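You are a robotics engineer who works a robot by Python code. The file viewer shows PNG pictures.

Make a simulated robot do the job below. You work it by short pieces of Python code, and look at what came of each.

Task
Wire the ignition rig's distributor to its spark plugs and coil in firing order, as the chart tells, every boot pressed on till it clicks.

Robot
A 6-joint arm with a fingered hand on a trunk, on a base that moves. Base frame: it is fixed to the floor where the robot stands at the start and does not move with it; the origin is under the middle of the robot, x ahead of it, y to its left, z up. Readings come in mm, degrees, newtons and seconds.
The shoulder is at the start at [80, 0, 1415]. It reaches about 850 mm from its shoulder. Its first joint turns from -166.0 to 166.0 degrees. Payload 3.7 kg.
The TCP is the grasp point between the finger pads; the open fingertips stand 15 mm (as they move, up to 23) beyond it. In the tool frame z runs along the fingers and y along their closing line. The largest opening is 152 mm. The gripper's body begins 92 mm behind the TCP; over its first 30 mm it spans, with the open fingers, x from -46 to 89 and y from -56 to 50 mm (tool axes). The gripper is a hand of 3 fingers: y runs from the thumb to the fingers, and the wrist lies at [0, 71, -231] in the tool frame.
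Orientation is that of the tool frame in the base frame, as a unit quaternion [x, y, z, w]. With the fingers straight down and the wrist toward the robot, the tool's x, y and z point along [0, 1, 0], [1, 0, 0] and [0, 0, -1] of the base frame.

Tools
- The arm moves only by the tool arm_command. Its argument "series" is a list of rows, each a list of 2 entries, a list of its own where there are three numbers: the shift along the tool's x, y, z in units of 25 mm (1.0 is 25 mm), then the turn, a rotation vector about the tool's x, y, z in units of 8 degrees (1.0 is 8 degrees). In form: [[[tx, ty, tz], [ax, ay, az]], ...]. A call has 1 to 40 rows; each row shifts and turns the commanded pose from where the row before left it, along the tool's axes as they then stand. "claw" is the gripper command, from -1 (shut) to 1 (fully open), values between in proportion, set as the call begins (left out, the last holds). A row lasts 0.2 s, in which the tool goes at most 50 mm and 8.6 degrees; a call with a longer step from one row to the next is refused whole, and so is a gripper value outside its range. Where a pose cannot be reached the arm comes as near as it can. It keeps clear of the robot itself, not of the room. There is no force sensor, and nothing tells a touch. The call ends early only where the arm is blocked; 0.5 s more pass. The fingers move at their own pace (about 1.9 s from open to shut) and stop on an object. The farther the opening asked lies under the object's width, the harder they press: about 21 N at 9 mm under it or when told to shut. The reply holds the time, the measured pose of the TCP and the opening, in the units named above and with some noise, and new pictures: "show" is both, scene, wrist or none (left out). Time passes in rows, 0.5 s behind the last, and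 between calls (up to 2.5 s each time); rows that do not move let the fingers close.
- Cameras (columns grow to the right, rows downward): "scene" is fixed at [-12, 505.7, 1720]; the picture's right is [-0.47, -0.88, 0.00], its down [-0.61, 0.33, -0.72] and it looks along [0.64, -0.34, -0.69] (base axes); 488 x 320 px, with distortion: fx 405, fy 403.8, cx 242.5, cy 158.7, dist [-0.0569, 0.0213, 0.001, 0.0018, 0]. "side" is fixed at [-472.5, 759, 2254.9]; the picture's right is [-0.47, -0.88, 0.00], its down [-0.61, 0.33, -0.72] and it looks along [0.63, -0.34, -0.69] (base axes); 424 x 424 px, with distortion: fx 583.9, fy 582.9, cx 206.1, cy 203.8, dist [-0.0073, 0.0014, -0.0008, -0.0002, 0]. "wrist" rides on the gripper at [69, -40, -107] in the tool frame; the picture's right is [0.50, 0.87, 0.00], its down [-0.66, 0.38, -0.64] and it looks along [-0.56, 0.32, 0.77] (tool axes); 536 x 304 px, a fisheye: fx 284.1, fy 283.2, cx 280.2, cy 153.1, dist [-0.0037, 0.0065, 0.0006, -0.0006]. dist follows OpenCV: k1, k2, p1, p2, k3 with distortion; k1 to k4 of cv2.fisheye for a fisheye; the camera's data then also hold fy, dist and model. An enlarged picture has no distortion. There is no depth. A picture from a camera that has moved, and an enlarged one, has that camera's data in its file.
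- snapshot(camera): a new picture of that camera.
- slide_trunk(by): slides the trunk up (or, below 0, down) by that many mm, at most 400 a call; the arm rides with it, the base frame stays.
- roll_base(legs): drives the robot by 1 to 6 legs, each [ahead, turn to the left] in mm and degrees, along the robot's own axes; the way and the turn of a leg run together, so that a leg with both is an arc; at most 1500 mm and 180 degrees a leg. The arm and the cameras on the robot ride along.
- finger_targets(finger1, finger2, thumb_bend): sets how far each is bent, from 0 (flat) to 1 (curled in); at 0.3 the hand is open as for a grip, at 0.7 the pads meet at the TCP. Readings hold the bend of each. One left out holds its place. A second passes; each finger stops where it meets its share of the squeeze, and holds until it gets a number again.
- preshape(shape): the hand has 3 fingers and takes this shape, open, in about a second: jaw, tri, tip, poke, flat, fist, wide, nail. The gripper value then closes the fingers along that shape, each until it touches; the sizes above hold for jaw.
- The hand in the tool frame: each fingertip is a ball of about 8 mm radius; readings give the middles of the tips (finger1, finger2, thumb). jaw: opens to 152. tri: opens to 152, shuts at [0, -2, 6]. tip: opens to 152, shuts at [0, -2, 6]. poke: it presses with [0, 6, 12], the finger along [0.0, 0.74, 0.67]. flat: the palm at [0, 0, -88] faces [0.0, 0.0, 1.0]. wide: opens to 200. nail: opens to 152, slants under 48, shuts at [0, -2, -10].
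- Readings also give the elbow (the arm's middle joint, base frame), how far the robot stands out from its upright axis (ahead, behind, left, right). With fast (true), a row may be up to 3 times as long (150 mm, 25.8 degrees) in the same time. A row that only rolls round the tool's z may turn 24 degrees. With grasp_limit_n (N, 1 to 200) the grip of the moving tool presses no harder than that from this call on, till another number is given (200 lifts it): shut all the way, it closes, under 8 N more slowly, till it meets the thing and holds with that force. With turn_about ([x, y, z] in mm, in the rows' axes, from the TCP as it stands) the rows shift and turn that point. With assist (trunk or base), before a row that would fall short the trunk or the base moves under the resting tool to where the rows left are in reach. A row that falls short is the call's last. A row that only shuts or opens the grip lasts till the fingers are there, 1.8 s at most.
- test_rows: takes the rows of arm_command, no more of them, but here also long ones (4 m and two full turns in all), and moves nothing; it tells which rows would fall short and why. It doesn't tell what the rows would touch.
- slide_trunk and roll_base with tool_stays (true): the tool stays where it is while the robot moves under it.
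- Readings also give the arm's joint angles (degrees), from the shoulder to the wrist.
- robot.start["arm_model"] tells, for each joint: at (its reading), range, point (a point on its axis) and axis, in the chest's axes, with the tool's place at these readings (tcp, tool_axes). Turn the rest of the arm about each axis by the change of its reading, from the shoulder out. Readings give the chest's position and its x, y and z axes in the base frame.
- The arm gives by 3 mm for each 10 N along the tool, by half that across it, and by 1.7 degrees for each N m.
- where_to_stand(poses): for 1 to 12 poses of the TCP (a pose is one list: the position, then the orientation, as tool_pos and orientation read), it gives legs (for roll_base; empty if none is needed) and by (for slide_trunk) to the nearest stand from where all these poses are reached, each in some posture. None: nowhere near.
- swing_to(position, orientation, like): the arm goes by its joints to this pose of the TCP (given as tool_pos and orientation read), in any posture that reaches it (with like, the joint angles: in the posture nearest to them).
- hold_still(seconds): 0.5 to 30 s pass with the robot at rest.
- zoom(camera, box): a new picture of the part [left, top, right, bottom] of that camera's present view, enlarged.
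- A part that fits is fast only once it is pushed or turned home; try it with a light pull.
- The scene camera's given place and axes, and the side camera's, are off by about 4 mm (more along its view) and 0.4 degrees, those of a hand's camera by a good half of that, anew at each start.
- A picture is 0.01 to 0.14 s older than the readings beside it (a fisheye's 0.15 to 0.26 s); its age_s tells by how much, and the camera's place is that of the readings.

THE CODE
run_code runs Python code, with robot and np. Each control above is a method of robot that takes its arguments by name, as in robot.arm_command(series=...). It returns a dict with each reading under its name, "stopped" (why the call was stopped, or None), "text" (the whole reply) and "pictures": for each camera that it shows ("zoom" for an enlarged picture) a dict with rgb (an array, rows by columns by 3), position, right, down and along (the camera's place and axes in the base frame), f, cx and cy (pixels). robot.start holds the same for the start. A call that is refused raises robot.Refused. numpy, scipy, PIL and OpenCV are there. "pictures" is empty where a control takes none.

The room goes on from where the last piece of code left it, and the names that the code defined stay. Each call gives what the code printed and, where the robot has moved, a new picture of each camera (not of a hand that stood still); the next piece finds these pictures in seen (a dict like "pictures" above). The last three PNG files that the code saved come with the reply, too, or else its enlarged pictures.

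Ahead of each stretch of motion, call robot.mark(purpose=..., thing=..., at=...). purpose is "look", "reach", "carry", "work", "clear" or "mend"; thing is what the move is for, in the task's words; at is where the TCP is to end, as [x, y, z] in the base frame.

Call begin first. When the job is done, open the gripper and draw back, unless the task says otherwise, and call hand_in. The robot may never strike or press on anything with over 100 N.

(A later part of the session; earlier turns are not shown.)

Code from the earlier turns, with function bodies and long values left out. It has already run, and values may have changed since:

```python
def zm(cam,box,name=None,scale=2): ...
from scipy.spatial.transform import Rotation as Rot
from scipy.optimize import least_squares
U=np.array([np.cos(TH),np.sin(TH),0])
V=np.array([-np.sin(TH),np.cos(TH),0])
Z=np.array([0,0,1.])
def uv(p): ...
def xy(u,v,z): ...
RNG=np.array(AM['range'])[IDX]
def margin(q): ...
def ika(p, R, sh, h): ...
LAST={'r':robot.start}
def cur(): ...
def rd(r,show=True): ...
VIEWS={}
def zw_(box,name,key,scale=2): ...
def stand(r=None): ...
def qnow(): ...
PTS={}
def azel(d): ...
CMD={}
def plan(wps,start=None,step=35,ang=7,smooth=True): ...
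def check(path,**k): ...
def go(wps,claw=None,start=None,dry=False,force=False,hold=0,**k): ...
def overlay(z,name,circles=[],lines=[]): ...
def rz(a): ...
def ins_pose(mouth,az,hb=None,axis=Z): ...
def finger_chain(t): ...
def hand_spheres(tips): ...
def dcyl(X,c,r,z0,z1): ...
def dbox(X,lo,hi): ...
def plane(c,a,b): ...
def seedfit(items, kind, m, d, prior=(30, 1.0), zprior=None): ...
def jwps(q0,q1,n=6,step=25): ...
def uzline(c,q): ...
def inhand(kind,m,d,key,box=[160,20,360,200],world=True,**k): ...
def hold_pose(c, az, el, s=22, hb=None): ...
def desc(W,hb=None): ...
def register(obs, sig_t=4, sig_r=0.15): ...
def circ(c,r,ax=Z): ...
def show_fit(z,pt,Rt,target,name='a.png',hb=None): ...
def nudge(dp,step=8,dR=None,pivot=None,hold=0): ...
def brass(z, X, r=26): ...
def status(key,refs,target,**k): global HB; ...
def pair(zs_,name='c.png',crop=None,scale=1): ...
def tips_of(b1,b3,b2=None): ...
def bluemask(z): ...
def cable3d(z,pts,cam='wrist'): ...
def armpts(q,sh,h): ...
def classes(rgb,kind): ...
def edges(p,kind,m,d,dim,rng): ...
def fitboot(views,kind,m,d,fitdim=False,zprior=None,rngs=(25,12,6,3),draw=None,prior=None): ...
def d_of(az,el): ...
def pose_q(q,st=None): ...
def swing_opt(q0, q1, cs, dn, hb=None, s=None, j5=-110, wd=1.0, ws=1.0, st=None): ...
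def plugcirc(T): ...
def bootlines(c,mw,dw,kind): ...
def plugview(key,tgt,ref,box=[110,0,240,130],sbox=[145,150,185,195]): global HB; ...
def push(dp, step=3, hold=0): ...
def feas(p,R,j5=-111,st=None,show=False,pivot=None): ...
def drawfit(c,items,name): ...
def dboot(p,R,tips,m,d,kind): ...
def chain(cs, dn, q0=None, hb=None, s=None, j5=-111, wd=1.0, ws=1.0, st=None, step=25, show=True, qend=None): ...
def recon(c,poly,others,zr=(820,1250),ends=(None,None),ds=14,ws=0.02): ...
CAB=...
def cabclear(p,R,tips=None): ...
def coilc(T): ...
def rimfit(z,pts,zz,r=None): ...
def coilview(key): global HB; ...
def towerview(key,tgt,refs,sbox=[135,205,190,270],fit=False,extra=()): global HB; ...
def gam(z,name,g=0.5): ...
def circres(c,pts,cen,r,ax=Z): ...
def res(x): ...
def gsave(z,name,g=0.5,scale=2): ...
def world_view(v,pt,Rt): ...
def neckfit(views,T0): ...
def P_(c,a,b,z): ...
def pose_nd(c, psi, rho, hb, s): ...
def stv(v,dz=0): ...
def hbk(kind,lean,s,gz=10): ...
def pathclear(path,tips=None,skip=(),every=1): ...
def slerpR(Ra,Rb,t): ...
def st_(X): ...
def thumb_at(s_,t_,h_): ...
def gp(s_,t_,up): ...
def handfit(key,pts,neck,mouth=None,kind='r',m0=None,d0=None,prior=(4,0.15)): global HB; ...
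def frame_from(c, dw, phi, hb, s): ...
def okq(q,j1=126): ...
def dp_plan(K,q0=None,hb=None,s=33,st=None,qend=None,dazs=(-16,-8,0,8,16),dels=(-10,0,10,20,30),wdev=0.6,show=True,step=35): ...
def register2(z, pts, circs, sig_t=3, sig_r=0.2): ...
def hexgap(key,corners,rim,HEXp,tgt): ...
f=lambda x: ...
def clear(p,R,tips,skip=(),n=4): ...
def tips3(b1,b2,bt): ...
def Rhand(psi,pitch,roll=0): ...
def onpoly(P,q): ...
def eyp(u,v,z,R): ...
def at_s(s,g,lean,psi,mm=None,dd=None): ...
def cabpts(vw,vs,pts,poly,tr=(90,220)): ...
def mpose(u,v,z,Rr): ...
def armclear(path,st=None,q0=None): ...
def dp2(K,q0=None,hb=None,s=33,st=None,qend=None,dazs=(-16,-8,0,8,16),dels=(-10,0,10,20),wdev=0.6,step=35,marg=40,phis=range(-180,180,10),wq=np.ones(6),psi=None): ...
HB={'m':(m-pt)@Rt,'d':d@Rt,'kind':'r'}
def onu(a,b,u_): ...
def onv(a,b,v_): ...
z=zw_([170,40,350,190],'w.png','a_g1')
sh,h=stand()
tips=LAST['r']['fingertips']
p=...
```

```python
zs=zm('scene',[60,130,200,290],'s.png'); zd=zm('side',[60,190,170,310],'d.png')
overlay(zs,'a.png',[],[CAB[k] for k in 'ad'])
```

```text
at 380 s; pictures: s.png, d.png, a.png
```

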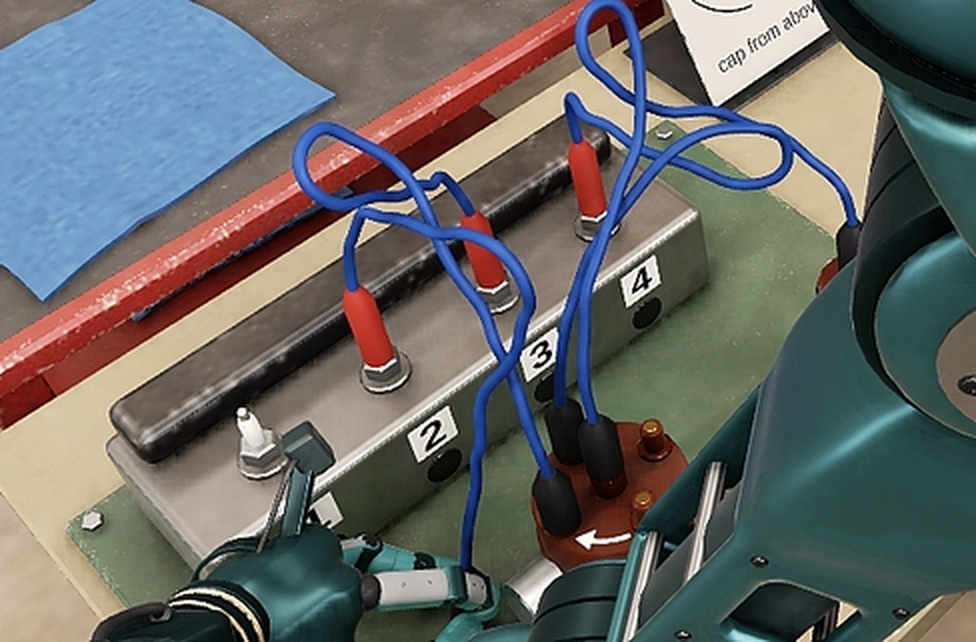

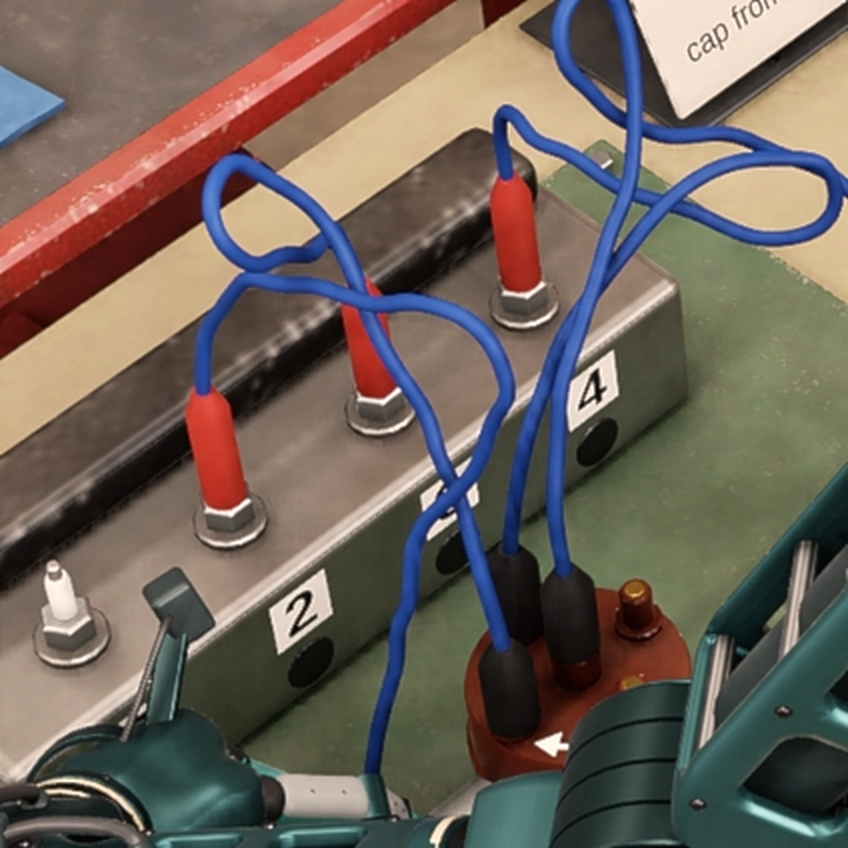

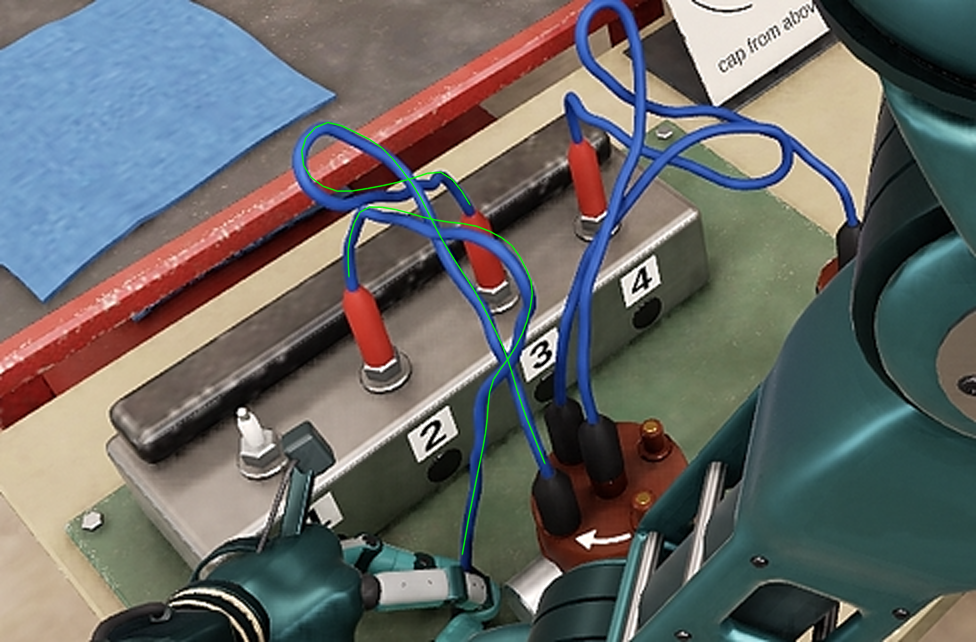

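```python
sh0,h=stand()
def stz(v,z,u=331): return (xy(u,v,z),h)
q0=qnow()
for mo in [(590,250,960),(590,280,950),(600,220,960),(570,230,960)]:
  for psi in (-70,-55,-40,-25):
    p,R=ins_pose(xy(*mo),psi)
    row_=[]
    for sv in (242,150,50,-50,-125):
        s=ika(p,R,*stz(sv,1473))
        s=[q for q in s if q[4]<0]
        row_.append(s[0].round().astype(int).tolist() if s else None)
    print(mo,psi,row_)
```

```text
(590, 250, 960) -70 [[35, -16, 110, -64, -84, -164], [25, -2, 97, -65, -93, -160], [19, 14, 76, -65, -97, -154], [15, 37, 38, -63, -93, -138], None]
(590, 250, 960) -55 [[33, -25, 116, -63, -71, -167], [21, -11, 106, -64, -83, -165], [15, 5, 89, -65, -88, -161], [12, 24, 62, -65, -88, -153], None]
(590, 250, 960) -40 [[36, -35, 121, -61, -53, -171], [19, -21, 113, -62, -71, -169], [13, -4, 99, -63, -78, -168], [10, 13, 78, -64, -79, -163], [8, 28, 54, -66, -76, -154]]
(590, 250, 960) -25 [[65, -43, 123, -20, -16, 135], [22, -30, 119, -59, -53, -175], [13, -14, 108, -59, -64, -175], [9, 3, 91, -60, -67, -173], [8, 16, 74, -62, -66, -168]]
(590, 280, 950) -70 [[31, -11, 104, -65, -87, -161], [23, 3, 89, -65, -94, -157], [18, 20, 65, -64, -96, -149], None, None]
(590, 280, 950) -55 [[28, -21, 111, -64, -76, -164], [19, -6, 99, -64, -85, -162], [14, 10, 80, -65, -88, -158], [11, 32, 46, -65, -85, -145], None]
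(590, 280, 950) -40 [[28, -30, 116, -63, -60, -167], [16, -16, 107, -63, -73, -167], [11, 1, 92, -64, -77, -165], [9, 19, 67, -65, -77, -158], [8, 39, 32, -69, -72, -143]]
(590, 280, 950) -25 [[41, -39, 120, -58, -33, -180], [18, -25, 114, -60, -57, -173], [11, -9, 102, -60, -65, -173], [8, 8, 83, -62, -66, -169], [7, 22, 61, -65, -64, -162]]
(600, 220, 960) -70 [[43, -19, 112, -63, -76, -167], [30, -6, 101, -65, -89, -162], [22, 10, 83, -65, -95, -157], [18, 29, 52, -64, -94, -145], None]
(600, 220, 960) -55 [[43, -28, 118, -61, -61, -171], [26, -15, 109, -63, -78, -167], [18, 1, 94, -64, -86, -164], [14, 18, 71, -65, -87, -157], [12, 36, 40, -66, -83, -144]]
(600, 220, 960) -40 [[55, -37, 121, -54, -36, 177], [26, -25, 116, -61, -64, -171], [16, -9, 104, -62, -74, -170], [12, 8, 85, -63, -77, -166], [10, 22, 65, -65, -76, -159]]
(600, 220, 960) -25 [[102, -42, 122, 58, -33, 46], [34, -34, 120, -56, -42, 179], [17, -18, 112, -58, -60, -177], [12, -2, 97, -59, -65, -175], [10, 11, 81, -61, -65, -171]]
(570, 230, 960) -70 [[33, -20, 113, -64, -85, -162], [23, -7, 102, -65, -95, -160], [17, 10, 83, -65, -100, -155], [14, 30, 51, -63, -98, -143], None]
(570, 230, 960) -55 [[29, -30, 118, -64, -73, -163], [17, -15, 109, -64, -86, -163], [12, 1, 94, -65, -91, -161], [10, 19, 70, -65, -91, -154], [8, 38, 37, -65, -86, -141]]
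(570, 230, 960) -40 [[31, -40, 122, -65, -55, -165], [14, -25, 116, -64, -75, -165], [9, -8, 103, -63, -81, -166], [7, 9, 84, -64, -82, -163], [6, 23, 63, -65, -80, -157]]
(570, 230, 960) -25 [[91, -47, 123, 55, -22, 52], [15, -34, 120, -63, -58, -168], [8, -18, 111, -61, -68, -172], [6, -1, 96, -61, -70, -172], [5, 12, 79, -62, -69, -168]]
at 380 s; pictures: none, as the robot has not moved
```

```python
print({k:round(np.linalg.norm(np.diff(CAB[k],axis=0),axis=1).sum()) for k in CAB}, RNG.tolist())
best=[]
for u in (575,590):
 for v in (220,235,250,270):
  for zz in (985,1005):
   for psi in (-55,-45,-35,-25):
    for pitch in (15,25,34):
     for roll in (-15,0,15):
      p=xy(u,v,zz); R=Rhand(psi,pitch,roll); ms=[];qs=[]
      for sv in (242,150,50,-50,-128):
        s=[q for q in ika(p,R,*stz(sv,1473)) if q[4]<0]
        if not s: ms.append(-99); break
        q=s[0].copy()
        if q[5]>0: q[5]-=360
        qs.append(q); ms.append(min(margin(q),q[2]-45,abs(q[4])-25))
      best.append((min(ms),u,v,zz,psi,pitch,roll,qs))
best.sort(key=lambda t:-t[0])
for b in best[:6]+[b for b in best if b[6]==0][:6]: print(round(b[0]),b[1:7],b[7][0].round().tolist(),b[7][-1].round().tolist())
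```

```text
{'e': 486, 'b': 517, 'd': 481, 'a': 410} [[-164.0, 164.0], [-66.0, 124.0], [2.0, 147.0], [-164.0, 164.0], [-115.0, 55.0], [-172.0, 172.0]]
16 (575, 235, 1005, -35, 34, 15) [39.0, -39.0, 122.0, -74.0, -47.0, -152.0] [7.0, 23.0, 63.0, -74.0, -78.0, -146.0]
14 (590, 235, 1005, -35, 34, 15) [48.0, -38.0, 121.0, -71.0, -39.0, -158.0] [9.0, 23.0, 62.0, -74.0, -76.0, -146.0]
13 (575, 270, 1005, -25, 34, 15) [34.0, -40.0, 122.0, -74.0, -42.0, -154.0] [6.0, 23.0, 63.0, -73.0, -70.0, -149.0]
13 (575, 250, 1005, -25, 25, 15) [28.0, -41.0, 115.0, -91.0, -49.0, -139.0] [4.0, 21.0, 58.0, -83.0, -72.0, -145.0]
13 (575, 220, 1005, -35, 34, 15) [48.0, -41.0, 122.0, -74.0, -38.0, -154.0] [7.0, 20.0, 68.0, -73.0, -79.0, -148.0]
12 (575, 250, 1005, -35, 34, 15) [32.0, -37.0, 121.0, -73.0, -54.0, -152.0] [7.0, 26.0, 57.0, -74.0, -78.0, -144.0]
6 (575, 220, 985, -35, 25, 0) [41.0, -40.0, 114.0, -79.0, -41.0, -160.0] [6.0, 22.0, 56.0, -73.0, -75.0, -156.0]
5 (575, 235, 1005, -25, 15, 0) [30.0, -42.0, 110.0, -96.0, -45.0, -150.0] [3.0, 20.0, 56.0, -83.0, -70.0, -159.0]
5 (590, 220, 985, -35, 25, 0) [51.0, -38.0, 113.0, -78.0, -31.0, -166.0] [8.0, 23.0, 55.0, -74.0, -73.0, -156.0]
5 (575, 250, 1005, -25, 15, 0) [19.0, -40.0, 109.0, -90.0, -54.0, -153.0] [3.0, 23.0, 50.0, -84.0, -70.0, -156.0]
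4 (590, 250, 1005, -25, 15, 0) [37.0, -39.0, 109.0, -97.0, -38.0, -153.0] [5.0, 24.0, 49.0, -84.0, -68.0, -156.0]
4 (575, 235, 985, -35, 25, 0) [32.0, -38.0, 113.0, -77.0, -50.0, -160.0] [6.0, 26.0, 49.0, -74.0, -74.0, -153.0]
at 380 s; pictures: none, as the robot has not moved
```

```python
tips=LAST['r']['fingertips']
pW=xy(580,240,1000); RW=Rhand(-38,32,15)
print('mouth',uv(pW+RW@HB['m']).round(),uv(RW@HB['d']).round(2))
stR=stz(-128,1473); stL=(sh0+Z*65,h)
qW=[q for q in ika(pW,RW,*stR) if q[4]<0][0]
pH,RH=ins_pose(PTS['T2']+Z*14,32); qH=[q for q in ika(pH,RH,*stR) if q[4]>0][0]
print(qW.round(),qH.round())
for t in np.linspace(0,1,11):
    q=qW+(qH-qW)*t; p,R=pose_q(q,stR); print(round(t,1),q.round(),uv(p+R@HB['m']).round(),uv(R@HB['d']).round(2),[round(x) for x in azel(R[:,2])],clear(p,R,tips,n=2),cabclear(p,R,tips))
# first leg
p,R=cur(); p1=p+Z*65
wps=[(p1+U*-15+V*22+Z*10,slerpR(R,RW,0.08),25),(xy(630,335,965),slerpR(R,RW,0.45),35),(xy(590,290,992),slerpR(R,RW,0.8),35),(pW,RW,35)]
path=plan(wps,(p1,R)); J=check(path,sh=stL[0],h=h,q0=ika(p1,R,*stL)[0] if ika(p1,R,*stL)[0][4]<0 else ika(p1,R,*stL)[1])
print(J.round()); print(pathclear(path))
print([ (dz,clear(p+Z*dz,R,tips,n=2)) for dz in range(0,70,10)])
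```

```text
mouth [600. 243. 973.] [-0.17 -0.14  0.98]
[   7.   28.   51.  -76.  -80. -140.] [  58.   -9.  101. -126.   50. -130.]
0.0 [   7.   28.   51.  -76.  -80. -140.] [600. 243. 973.] [-0.17 -0.14  0.98] [-38, -32] {'chart': 44.0, 'TC': 54.9} {'e': 91, 'b': 59, 'd': 57, 'a': 78}
0.1 [  13.   24.   56.  -81.  -67. -139.] [649. 263. 976.] [-0.19 -0.24  0.95] [-26, -32] {'TC': 33.9, 'T3': 34.4} {'e': 67, 'b': 36, 'd': 25, 'a': 40}
0.2 [  18.   21.   61.  -86.  -54. -138.] [688. 279. 984.] [-0.21 -0.31  0.93] [-16, -30] {'T3': 26.3, 'TC': 32.9} {'e': 48, 'b': 35, 'd': 4, 'a': 11}
0.3 [  23.   17.   66.  -91.  -41. -137.] [716. 288. 995.] [-0.21 -0.37  0.91] [-6, -27] {'T3': 33.5, 'TC': 40.0} {'e': 49, 'b': 43, 'd': -2, 'a': -2}
0.4 [  28.   13.   71.  -96.  -28. -136.] [ 733.  293. 1005.] [-0.2 -0.4  0.9] [2, -24] {'T3': 39.6, 'TC': 40.2} {'e': 51, 'b': 41, 'd': -7, 'a': 2}
0.5 [  33.   10.   76. -101.  -15. -135.] [ 740.  291. 1011.] [-0.18 -0.4   0.9 ] [9, -22] {'TC': 36.1, 'T3': 43.5} {'e': 44, 'b': 33, 'd': -9, 'a': -1}
0.6 [  38.    6.   81. -106.   -2. -134.] [ 738.  284. 1011.] [-0.16 -0.37  0.92] [16, -21] {'TC': 30.2, 'chart': 44.0} {'e': 32, 'b': 21, 'd': -11, 'a': -10}
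0.7 [  43.    2.   86. -111.   11. -133.] [ 728.  270. 1004.] [-0.13 -0.32  0.94] [22, -21] {'TC': 24.6, 'T4': 40.8} {'e': 16, 'b': 4, 'd': 1, 'a': -12}
0.8 [  48.   -2.   91. -116.   24. -132.] [712. 249. 990.] [-0.09 -0.23  0.97] [26, -24] {'TC': 18.9, 'T4': 31.8} {'e': 2, 'b': -10, 'd': 1, 'a': -1}
0.9 [  53.   -5.   96. -121.   37. -131.] [690. 221. 971.] [-0.05 -0.13  0.99] [30, -28] {'TC': 16.7, 'T4': 26.2} {'e': 0, 'b': -8, 'd': 6, 'a': 17}
1.0 [  58.   -9.  101. -126.   50. -130.] [663. 184. 947.] [ 0. -0.  1.] [32, -34] {'TC': 5.9, 'T2': 25.8} {'e': 35, 'b': 15, 'd': 46, 'a': 67}
rows 9 nan 0 min [  30.  -36.   57.  -76.  -85. -156.] max [  54.   22.  118.  -56.  -55. -143.] end [  34.  -36.  118.  -76.  -55. -150.] maxstep 11.0
[[  54.   22.   57.  -56.  -83. -143.]
 [  50.   19.   64.  -57.  -85. -145.]
 [  46.   14.   73.  -59.  -85. -148.]
 [  43.    8.   82.  -61.  -84. -151.]
 [  39.    2.   90.  -63.  -82. -153.]
 [  36.   -5.   98.  -64.  -80. -155.]
 [  33.  -12.  105.  -66.  -77. -156.]
 [  31.  -19.  111.  -69.  -72. -155.]
 [  30.  -27.  115.  -72.  -66. -153.]
 [  34.  -36.  118.  -76.  -55. -150.]]
[('cab_a', (12, 0)), ('T3', (36.4, 0)), ('vac', (37.6, 0)), ('cap', (38.8, 0)), ('chart', (44.0, 0)), ('cab_d', (45, 0)), ('block', (47.7, 0))]
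[(0, {'vac': 2.7, 'board': 14.9}), (10, {'vac': 4.6, 'board': 24.9}), (20, {'vac': 8.8, 'block': 26.8}), (30, {'vac': 14.9, 'block': 28.2}), (40, {'vac': 21.7, 'block': 31.9}), (50, {'vac': 27.1, 'cap': 34.8}), (60, {'vac': 33.8, 'T3': 36.4})]
at 380 s; pictures: none, as the robot has not moved
```

```python
from scipy.interpolate import PchipInterpolator
def wristpath(qA,qB,mids,st,n=14,mid4=0,mid6=0):
    pA,RA=pose_q(qA,st); pB,RB=pose_q(qB,st); M=np.array([pA+RA@HB['m']]+mids+[pB+RB@HB['m']])
    f=PchipInterpolator(np.linspace(0,1,len(M)),M); out=[];Q=[]; q=qA.copy()
    for t in np.linspace(0,1,n+1):
        w=qA[3:]+(qB[3:]-qA[3:])*t+np.array([mid4,0,mid6])*np.sin(np.pi*t)
        def res(x):
            p,R=pose_q(np.r_[x,w],st); return p+R@HB['m']-f(t)
        s=least_squares(res,q[:3]); q=np.r_[s.x,w]; Q.append(q); out.append(pose_q(q,st))
    return out,np.array(Q)
pH,RH=ins_pose(PTS['T2']+Z*14,30); qH=[q for q in ika(pH,RH,*stR) if q[4]>0][0]
out,Q=wristpath(qW,qH,[xy(595,205,975),xy(603,172,972),xy(632,170,964)],stR)
for (p,R),q in zip(out,Q): print(q.round(),uv(p+R@HB['m']).round(),uv(R@HB['d']).round(2),[round(x) for x in azel(R[:,2])],clear(p,R,tips,n=2),cabclear(p,R,tips))
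```

```text
[   7.   28.   51.  -76.  -80. -140.] [600. 243. 973.] [-0.17 -0.14  0.98] [-38, -32] {'chart': 44.0, 'TC': 54.9} {'e': 91, 'b': 59, 'd': 57, 'a': 78}
[   6.   12.   76.  -80.  -71. -139.] [597. 232. 974.] [-0.18 -0.35  0.92] [-20, -34] {'chart': 44.0, 'TC': 55.6} {'e': 94, 'b': 59, 'd': 65, 'a': 81}
[   6.    3.   85.  -84.  -62. -138.] [596. 221. 975.] [-0.17 -0.4   0.9 ] [-10, -32] {'chart': 44.0, 'TC': 57.6} {'e': 96, 'b': 62, 'd': 72, 'a': 86}
[   7.   -4.   90.  -87.  -52. -137.] [595. 210. 975.] [-0.15 -0.42  0.89] [-2, -29] {'chart': 44.0, 'TC': 59.9} {'e': 98, 'b': 64, 'd': 78, 'a': 90}
[   9.  -10.   94.  -91.  -43. -136.] [595. 200. 975.] [-0.14 -0.42  0.9 ] [5, -27] {'chart': 44.0, 'TC': 62.4} {'e': 100, 'b': 67, 'd': 84, 'a': 94}
[  13.  -15.   97.  -95.  -34. -135.] [596. 188. 974.] [-0.12 -0.41  0.91] [9, -25] {'chart': 44.0, 'TC': 65.1} {'e': 101, 'b': 70, 'd': 90, 'a': 99}
[  18.  -18.  100.  -98.  -25. -134.] [598. 178. 973.] [-0.11 -0.38  0.92] [13, -25] {'chart': 44.0, 'TC': 66.9} {'e': 93, 'b': 72, 'd': 95, 'a': 102}
[  24.  -20.  101. -102.  -16. -133.] [603. 172. 972.] [-0.1  -0.36  0.93] [16, -24] {'chart': 44.0, 'TC': 65.4} {'e': 85, 'b': 71, 'd': 95, 'a': 102}
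[  30.  -21.  102. -106.   -7. -133.] [610. 170. 970.] [-0.09 -0.33  0.94] [18, -24] {'chart': 44.0, 'TC': 60.2} {'e': 77, 'b': 66, 'd': 91, 'a': 98}
[  35.  -20.  102. -110.    2. -132.] [619. 170. 968.] [-0.08 -0.29  0.95] [20, -25] {'chart': 44.0, 'TC': 53.2} {'e': 68, 'b': 59, 'd': 86, 'a': 93}
[  41.  -19.  103. -113.   11. -131.] [628. 170. 965.] [-0.06 -0.25  0.97] [22, -26] {'chart': 44.0, 'TC': 45.6} {'e': 60, 'b': 51, 'd': 79, 'a': 87}
[  46.  -18.  103. -117.   20. -130.] [636. 171. 962.] [-0.05 -0.2   0.98] [24, -27] {'TC': 37.8, 'chart': 44.0} {'e': 53, 'b': 44, 'd': 73, 'a': 83}
[  50.  -16.  103. -121.   29. -129.] [645. 174. 958.] [-0.03 -0.14  0.99] [26, -29] {'TC': 28.3, 'T2': 42.8} {'e': 49, 'b': 34, 'd': 65, 'a': 77}
[  54.  -13.  103. -124.   38. -128.] [654. 178. 953.] [-0.02 -0.08  1.  ] [28, -31] {'TC': 17.3, 'T2': 34.2} {'e': 48, 'b': 24, 'd': 56, 'a': 72}
[  56.   -9.  102. -128.   47. -127.] [663. 184. 947.] [ 0. -0.  1.] [30, -34] {'TC': 5.4, 'T2': 25.8} {'e': 35, 'b': 14, 'd': 46, 'a': 66}
at 380 s; pictures: none, as the robot has not moved
```

```python
robot.mark(purpose='carry',thing='black boot of lead 2 to its tower',at=pW.round().tolist())
rd(robot.slide_trunk(by=65))
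sh,h=stand(); p,R=cur(); CMD['p'],CMD['R']=p,R
wps=[(p+U*-15+V*22+Z*10,slerpR(R,RW,0.08),25),(xy(630,335,965),slerpR(R,RW,0.45),32),(xy(590,290,992),slerpR(R,RW,0.8),32),(pW,RW,28)]
go(wps)
z=zw_([170,40,350,190],'w.png','a_g2')
```

```text
t 381.5 stop None pos [546.1, 532.5, 924.2] uv [693.09 318.46 924.2 ] q [54.0, 22.2, 0.0, 57.2, -56.4, -82.8, -142.7] bend [0.69, 0.69, 0.65] tips [[10.0, 5.3, 7.0], [-8.0, 5.5, 7.2], [0.0, -26.1, 10.7]] w 18.6 chest [259.1, 262.9, 1472.7] base [262.2, 261.8, 111.2]
rows 9 nan 0 min [  30.  -36.   57.  -76.  -85. -156.] max [  54.   22.  118.  -56.  -55. -142.] end [  34.  -36.  118.  -76.  -55. -150.] maxstep 10.0
TEST: would fall short: row 8, 9 (row 8: the arm would meet the robot's body; short by 20.0 mm and 4.0 degrees; no clear posture reaches the last pose from here; it does with the base 100.0 mm ahead and 0.0 to the left; it does with the tool turned by [6.0, -6.0, 12.0] degrees about the base axes; with assist the robot looks for a place from which the rows are in reach)
at 382 s; pictures: scene, wrist, side, w.png
```

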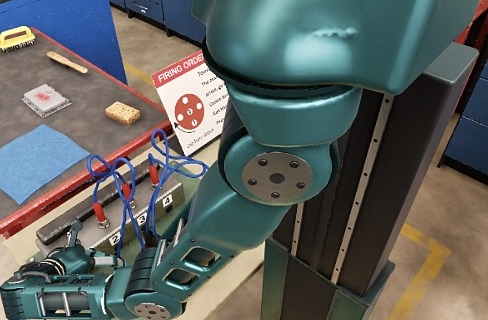

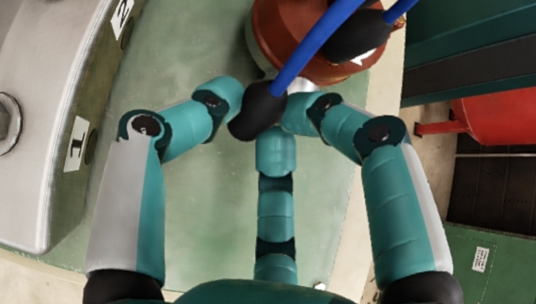

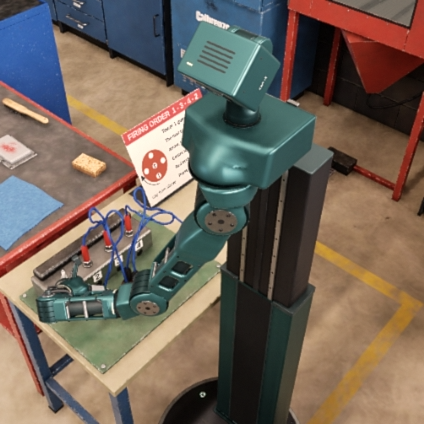

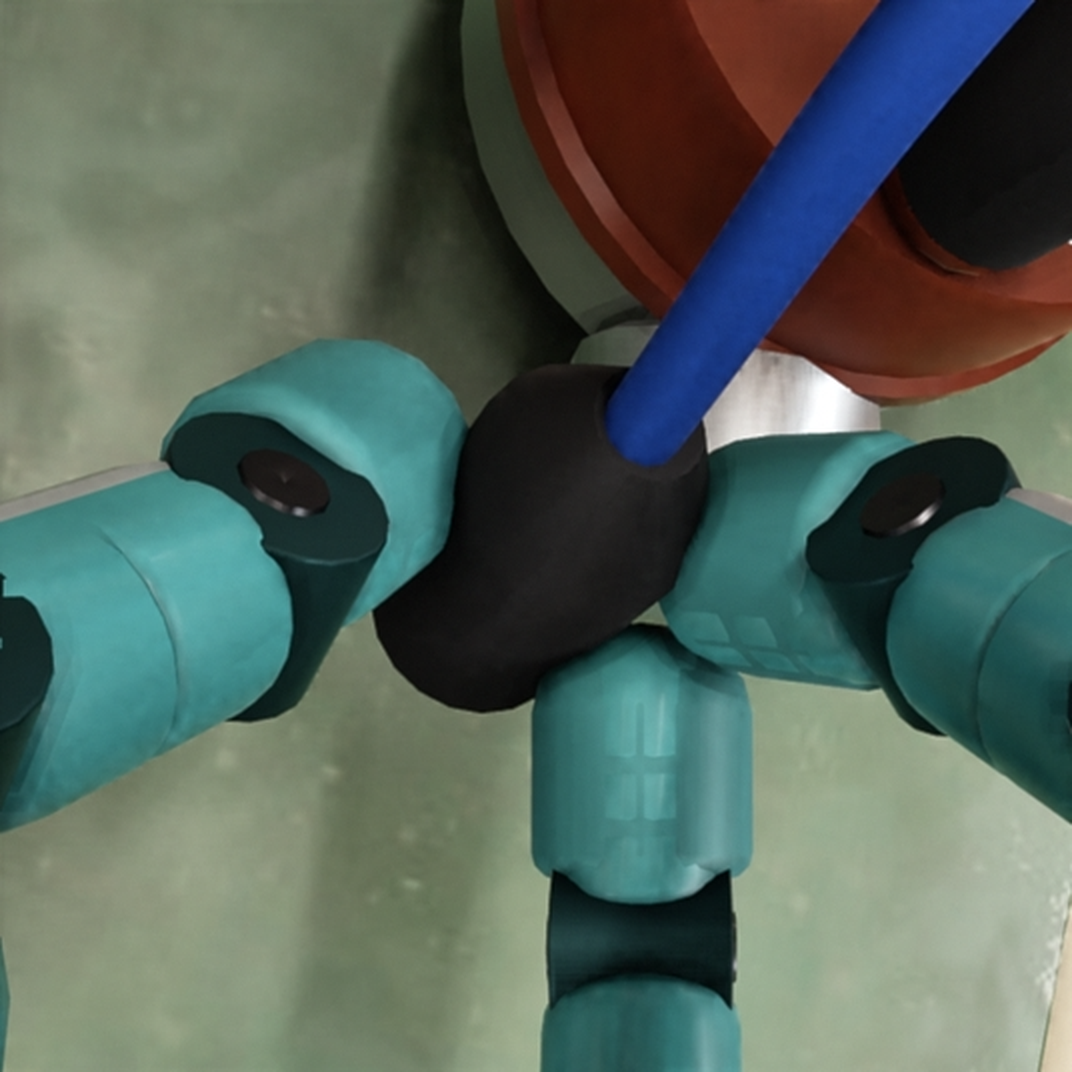

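```python
pW1=pW+V*130
wps=[(p+U*-20+V*22+Z*14,slerpR(R,RW,0.12),25),(xy(625,360,972),slerpR(R,RW,0.55),30),(pW1,RW,28)]
path=go(wps,dry=True); print(pathclear(path) if path else None)
for sv in (112,50,-20,-80,-128): print(sv,[q.round().tolist() for q in ika(pW,RW,*stz(sv,1473)) if q[4]<0])
```

```text
rows 9 nan 0 min [  15.  -15.   57.  -74.  -85. -154.] max [  54.   22.  107.  -56.  -76. -142.] end [  15.  -15.  107.  -74.  -76. -154.] maxstep 8.0
[('cab_a', (11, 0)), ('T3', (35.8, 0)), ('vac', (36.7, 0)), ('cap', (37.8, 0)), ('chart', (44.0, 0)), ('cab_d', (45, 0)), ('block', (47.9, 0))]
112 [[14.0, -15.0, 107.0, -74.0, -76.0, -154.0]]
50 [[11.0, -5.0, 98.0, -74.0, -79.0, -154.0]]
-20 [[9.0, 6.0, 84.0, -74.0, -81.0, -152.0]]
-80 [[8.0, 18.0, 69.0, -75.0, -81.0, -147.0]]
-128 [[7.0, 28.0, 51.0, -76.0, -80.0, -140.0]]
at 382 s; pictures: scene, wrist, side
```

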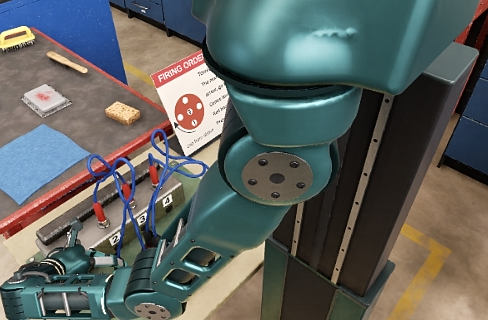

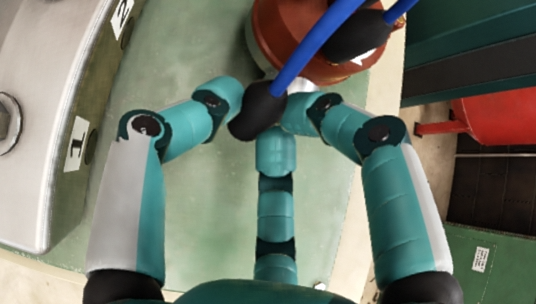

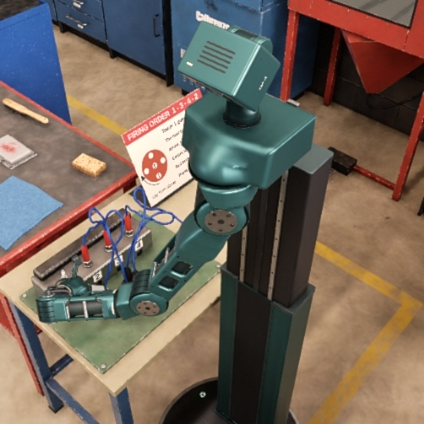

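```python
robot.mark(purpose='carry',thing='black boot of lead 2 to its tower',at=(pW-V*30).round().tolist())
if go(wps):
    r=rd(robot.roll_base(legs=[[-160,0]]))
    sh,h=stand(); print(uv(sh),h)
z=zw_([170,40,350,190],'w.png','a_g3')
```

```text
rows 9 nan 0 min [  15.  -15.   57.  -74.  -85. -154.] max [  54.   22.  107.  -56.  -76. -142.] end [  15.  -15.  107.  -74.  -76. -154.] maxstep 8.0
t 383.7 stop None pos [423.4, 544.3, 1000.3] uv [ 581.45  370.73 1000.3 ] q [14.4, -15.3, 0.0, 106.8, -73.9, -75.9, -153.5] bend [0.68, 0.69, 0.65] tips [[10.0, 6.1, 5.5], [-8.0, 5.5, 7.2], [0.0, -26.1, 10.7]] w 18.6 chest [260.3, 261.8, 1473.5] base [262.2, 261.8, 111.2]
   err uv [1.45, 0.73, 0.3] rot(tool) [0.3, -0.02, 0.27]
t 385.8 stop None pos [480.8, 397.1, 1000.2] uv [ 586.15  212.81 1000.2 ] q [14.5, -15.1, 0.0, 106.7, -73.7, -76.0, -153.6] bend [0.69, 0.69, 0.65] tips [[8.4, 5.2, 6.3], [-8.0, 5.5, 7.2], [0.0, -26.1, 10.7]] w 18.6 chest [316.4, 116.3, 1472.2] base [315.7, 114.1, 111.4]
[ 334.81   83.39 1472.21] 111.2226194431733
at 386 s; pictures: scene, wrist, side, w.png
```

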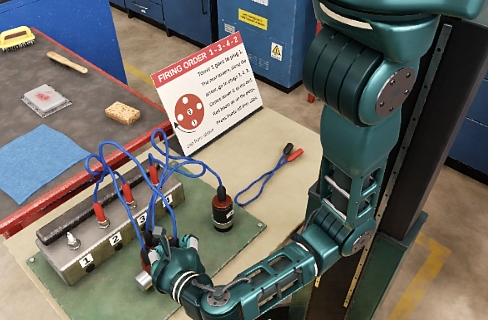

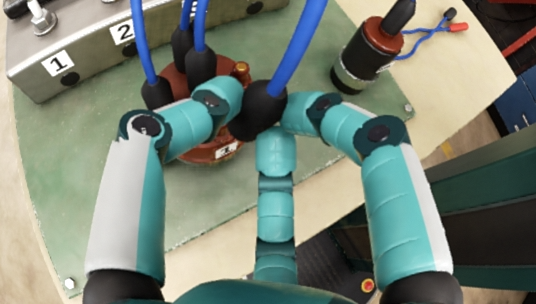

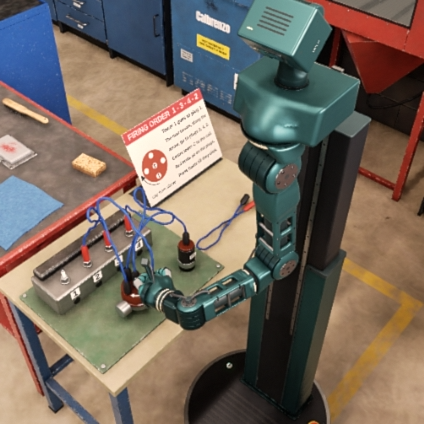

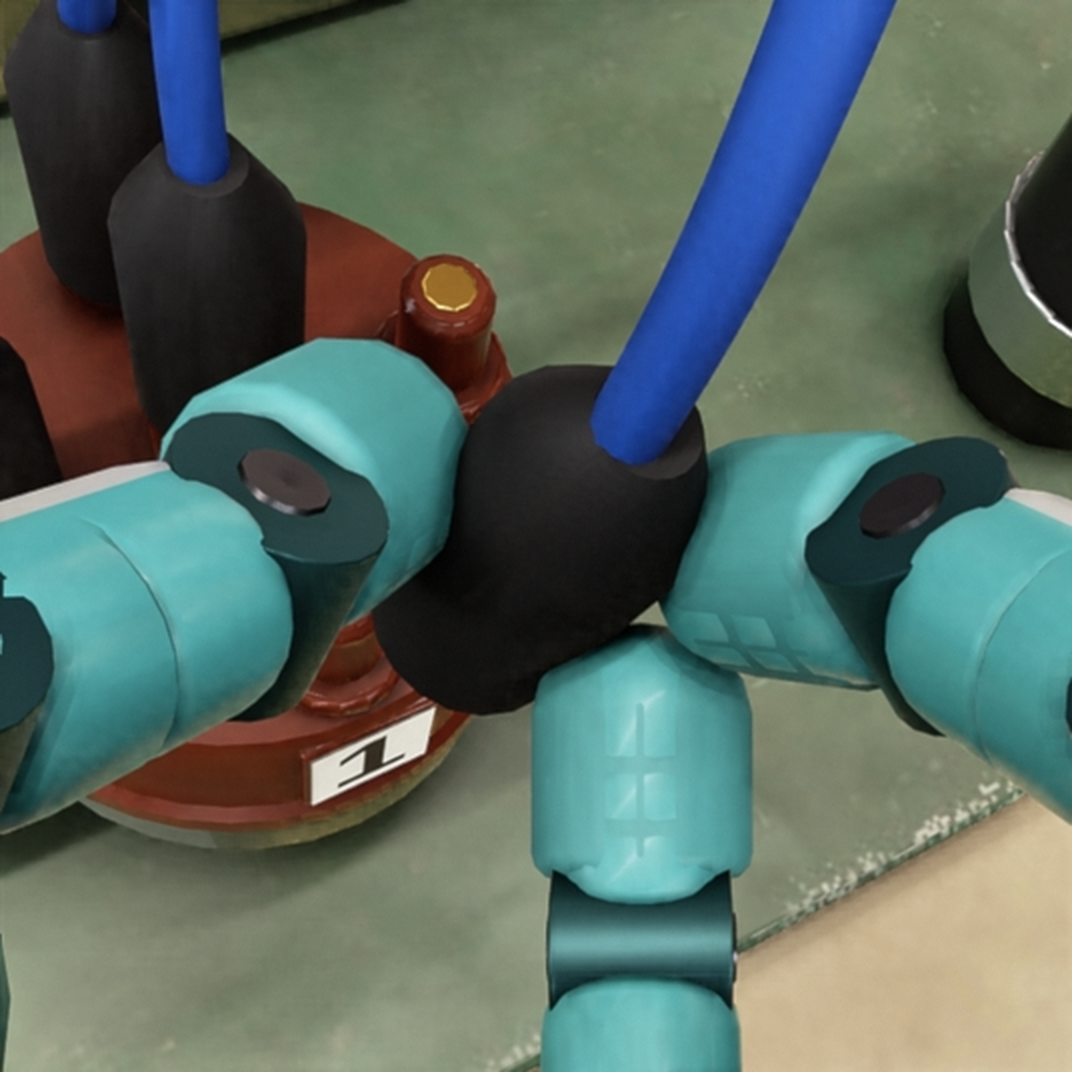

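```python
VIEWS['c_s']=zm('scene',[225,130,315,220],'s.png'); VIEWS['c_d']=zm('side',[188,185,262,259],'d.png')
z=zw_([375,0,485,80],'a.png','c_w')
r=rd(robot.roll_base(legs=[[-210,0]],tool_stays=True))
sh,h=stand(); print(uv(sh),h)
```

```text
t 390.6 stop None pos [481.2, 399.5, 999.3] uv [587.33 214.93 999.3 ] q [7.2, 21.5, 0.0, 62.7, -75.3, -81.0, -144.3] bend [0.69, 0.69, 0.65] tips [[8.4, 5.2, 6.3], [-8.0, 5.5, 7.2], [0.0, -26.1, 10.7]] w 18.6 chest [392.5, -77.7, 1471.5] base [391.0, -80.9, 111.0]
[ 341.76 -124.88 1471.48] 110.9832123835514
at 391 s; pictures: scene, wrist, side, s.png, d.png, a.png
```

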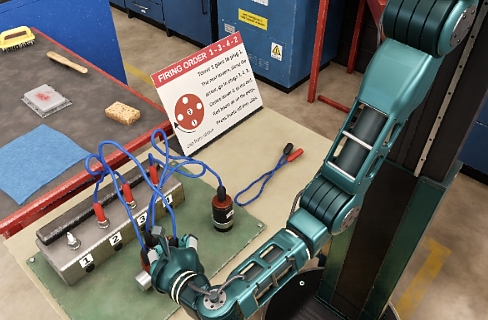

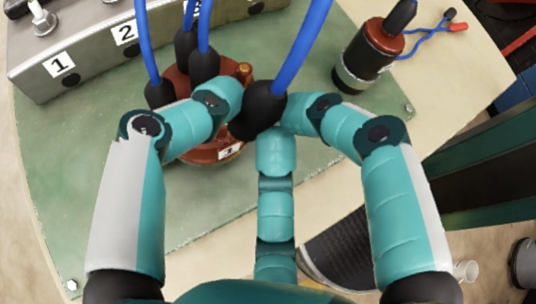

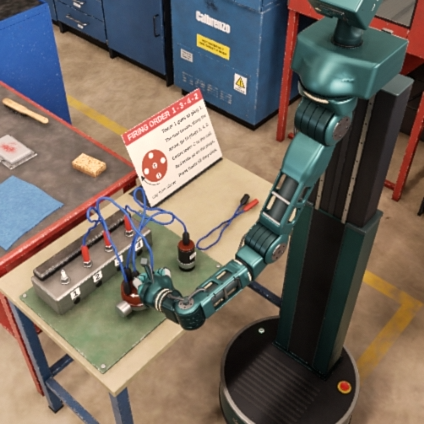

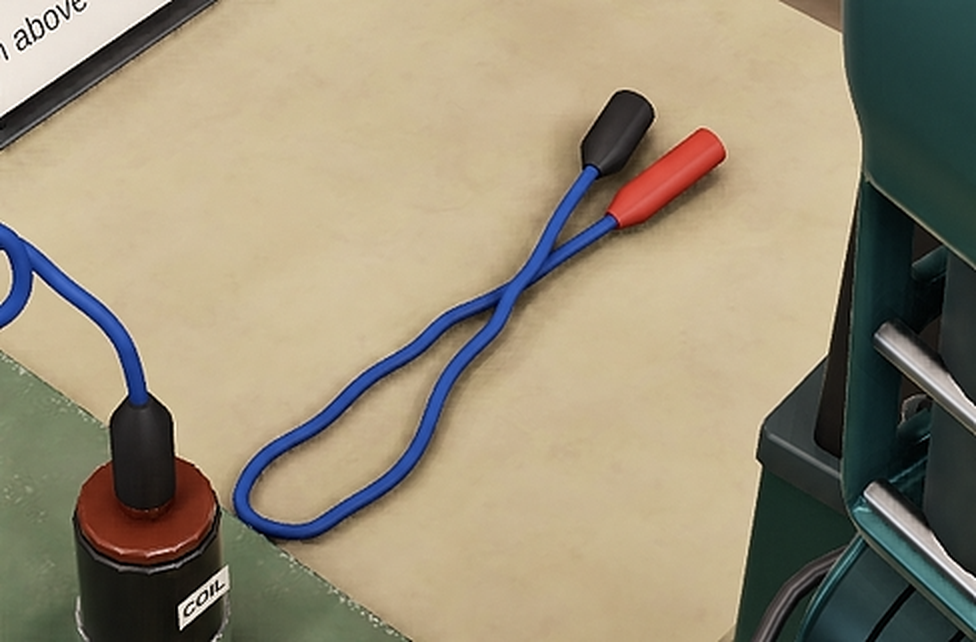

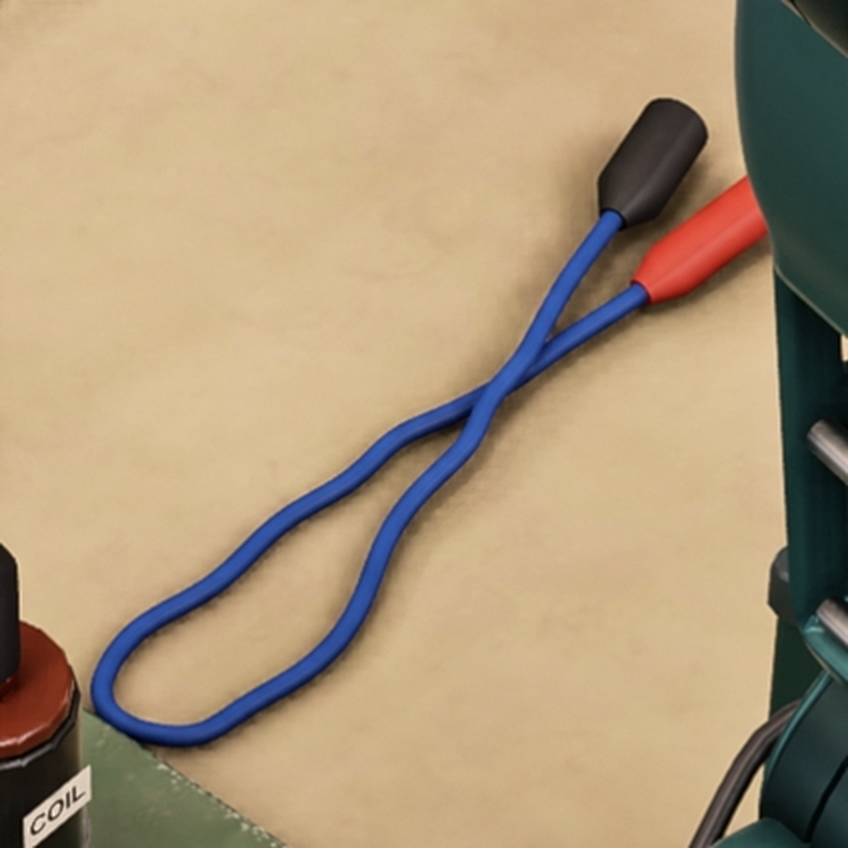

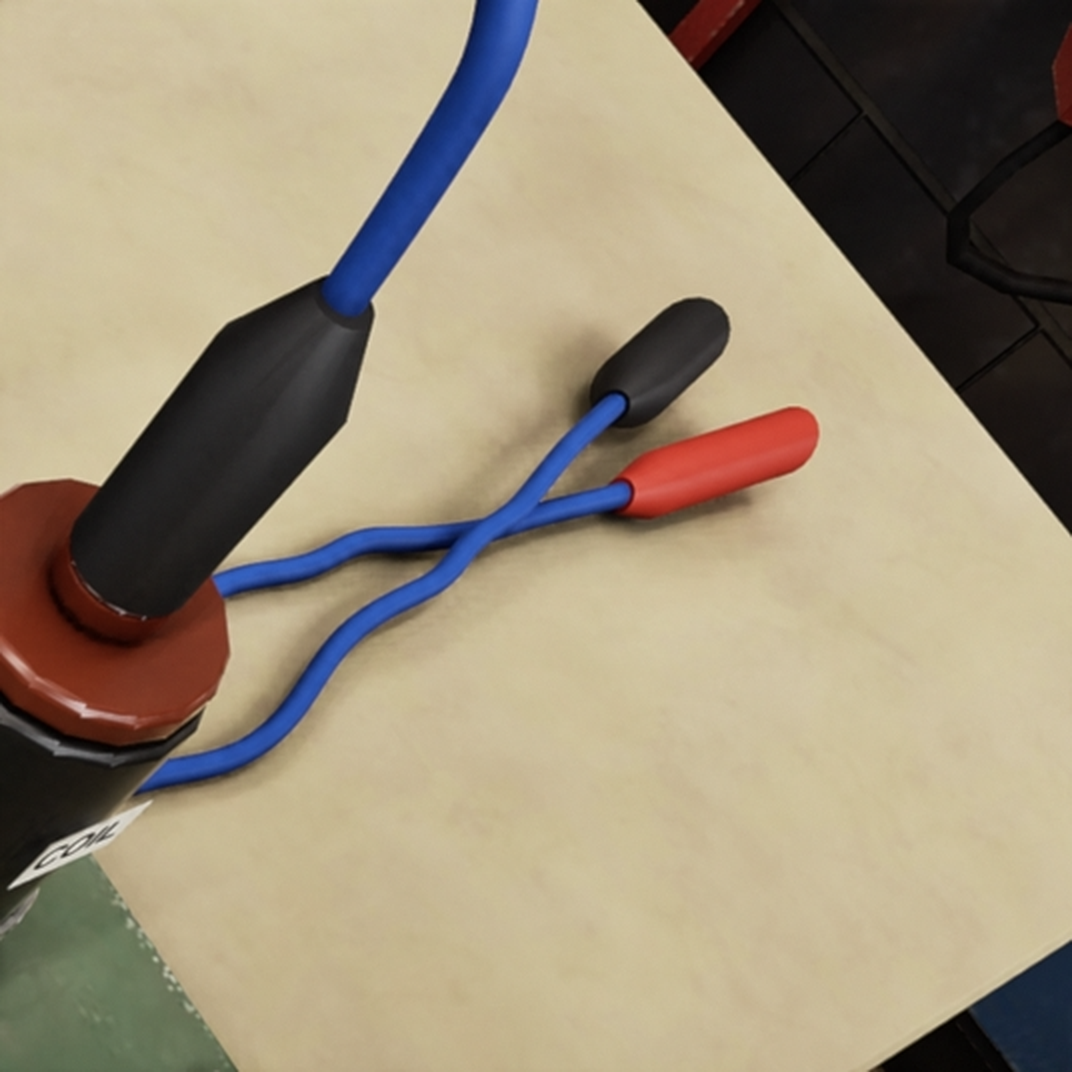

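```python
handfit('a_g3',[(376,628),(390,668),(430,702),(482,714),(525,706),(600,643),(655,607),(480,408),(520,377),(560,365),(610,367),(704,440)],(648,430),kind='k',prior=(4,0.2))
st=stand(); qA=qnow(); tips=LAST['r']['fingertips']
pH,RH=ins_pose(PTS['T2']+Z*14-V*1.5,30); qH=[q for q in ika(pH,RH,*st) if q[4]>0][0]; print(qH.round())
out,Q=wristpath(qA,qH,[xy(607,200,973),xy(620,180,970),xy(640,173,962)],st,n=15)
for (p,R),q in zip(out,Q): print(q.round(),uv(p+R@HB['m']).round(),uv(R@HB['d']).round(2),[round(x) for x in azel(R[:,2])],clear(p,R,tips,n=2),cabclear(p,R,tips))
p,R=cur(); path=[(p,R)]+out[1:]
print([round(np.degrees(Rot.from_matrix(path[i][1].T@path[i+1][1]).magnitude()),1) for i in range(len(path)-1)])
```

```text
m [-18.9  -9.8  25.1] d [0.839, -0.02, -0.543] lean 32.9 yaw -1.4 e 0.95 [[32.9, 15.7, -0.9], [18.6, 18.1, -9.1], [24.1, 16.0, -1.8]]
[  55.  -12.  103. -126.   45. -128.]
[   7.   22.   63.  -75.  -81. -144.] [606. 218. 972.] [-0.14 -0.14  0.98] [-38, -32] {'TC': 41.5, 'chart': 44.0} {'e': 79, 'b': 45, 'd': 55, 'a': 70}
[   6.   10.   78.  -79.  -73. -143.] [605. 213. 972.] [-0.16 -0.28  0.95] [-24, -33] {'chart': 44.0, 'TC': 45.1} {'e': 83, 'b': 48, 'd': 62, 'a': 75}
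[   5.    3.   85.  -82.  -64. -142.] [605. 209. 973.] [-0.16 -0.33  0.93] [-14, -31] {'chart': 44.0, 'TC': 47.5} {'e': 85, 'b': 51, 'd': 67, 'a': 78}
[   6.   -3.   90.  -86.  -56. -141.] [606. 204. 973.] [-0.16 -0.36  0.92] [-6, -28] {'chart': 44.0, 'TC': 49.1} {'e': 86, 'b': 53, 'd': 70, 'a': 81}
[   8.   -8.   93.  -89.  -47. -140.] [607. 199. 973.] [-0.15 -0.36  0.92] [0, -26] {'chart': 44.0, 'TC': 50.3} {'e': 87, 'b': 54, 'd': 73, 'a': 83}
[  11.  -12.   95.  -92.  -39. -139.] [610. 193. 973.] [-0.14 -0.36  0.92] [6, -25] {'chart': 44.0, 'TC': 50.6} {'e': 86, 'b': 55, 'd': 76, 'a': 85}
[  15.  -15.   97.  -96.  -31. -138.] [613. 186. 972.] [-0.13 -0.35  0.93] [9, -24] {'chart': 44.0, 'TC': 50.1} {'e': 84, 'b': 54, 'd': 77, 'a': 86}
[  20.  -17.   99.  -99.  -22. -137.] [618. 181. 971.] [-0.12 -0.33  0.94] [12, -23] {'chart': 44.0, 'TC': 48.5} {'e': 81, 'b': 53, 'd': 78, 'a': 85}
[  25.  -19.  100. -103.  -14. -136.] [623. 179. 969.] [-0.11 -0.31  0.94] [15, -23] {'chart': 44.0, 'TC': 45.5} {'e': 76, 'b': 50, 'd': 76, 'a': 84}
[  31.  -19.  101. -106.   -6. -135.] [628. 177. 968.] [-0.09 -0.28  0.95] [18, -24] {'TC': 41.8, 'chart': 44.0} {'e': 69, 'b': 46, 'd': 74, 'a': 82}
[  36.  -19.  101. -109.    3. -133.] [633. 175. 965.] [-0.08 -0.25  0.96] [20, -24] {'TC': 38.0, 'chart': 44.0} {'e': 61, 'b': 43, 'd': 71, 'a': 80}
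[  41.  -19.  102. -113.   11. -132.] [639. 173. 963.] [-0.06 -0.22  0.97] [22, -25] {'TC': 34.3, 'chart': 44.0} {'e': 55, 'b': 40, 'd': 69, 'a': 79}
[  45.  -18.  103. -116.   20. -131.] [644. 173. 960.] [-0.05 -0.17  0.98] [24, -27] {'TC': 30.0, 'T2': 44.0} {'e': 50, 'b': 36, 'd': 66, 'a': 77}
[  49.  -17.  103. -120.   28. -130.] [650. 174. 956.] [-0.03 -0.12  0.99] [26, -28] {'TC': 23.4, 'T2': 38.4} {'e': 47, 'b': 30, 'd': 61, 'a': 74}
[  53.  -15.  103. -123.   36. -129.] [656. 178. 952.] [-0.02 -0.07  1.  ] [28, -30] {'TC': 15.2, 'T2': 32.0} {'e': 45, 'b': 22, 'd': 55, 'a': 71}
[  55.  -12.  103. -126.   45. -128.] [663. 183. 947.] [ 0. -0.  1.] [30, -33] {'TC': 6.3, 'T2': 25.5} {'e': 37, 'b': 15, 'd': 47, 'a': 67}
[np.float64(12.2), np.float64(9.2), np.float64(7.9), np.float64(6.9), np.float64(5.8), np.float64(4.9), np.float64(4.2), np.float64(3.9), np.float64(3.7), np.float64(3.7), np.float64(3.8), np.float64(4.1), np.float64(4.6), np.float64(5.1), np.float64(5.6)]
at 391 s; pictures: a.png
```

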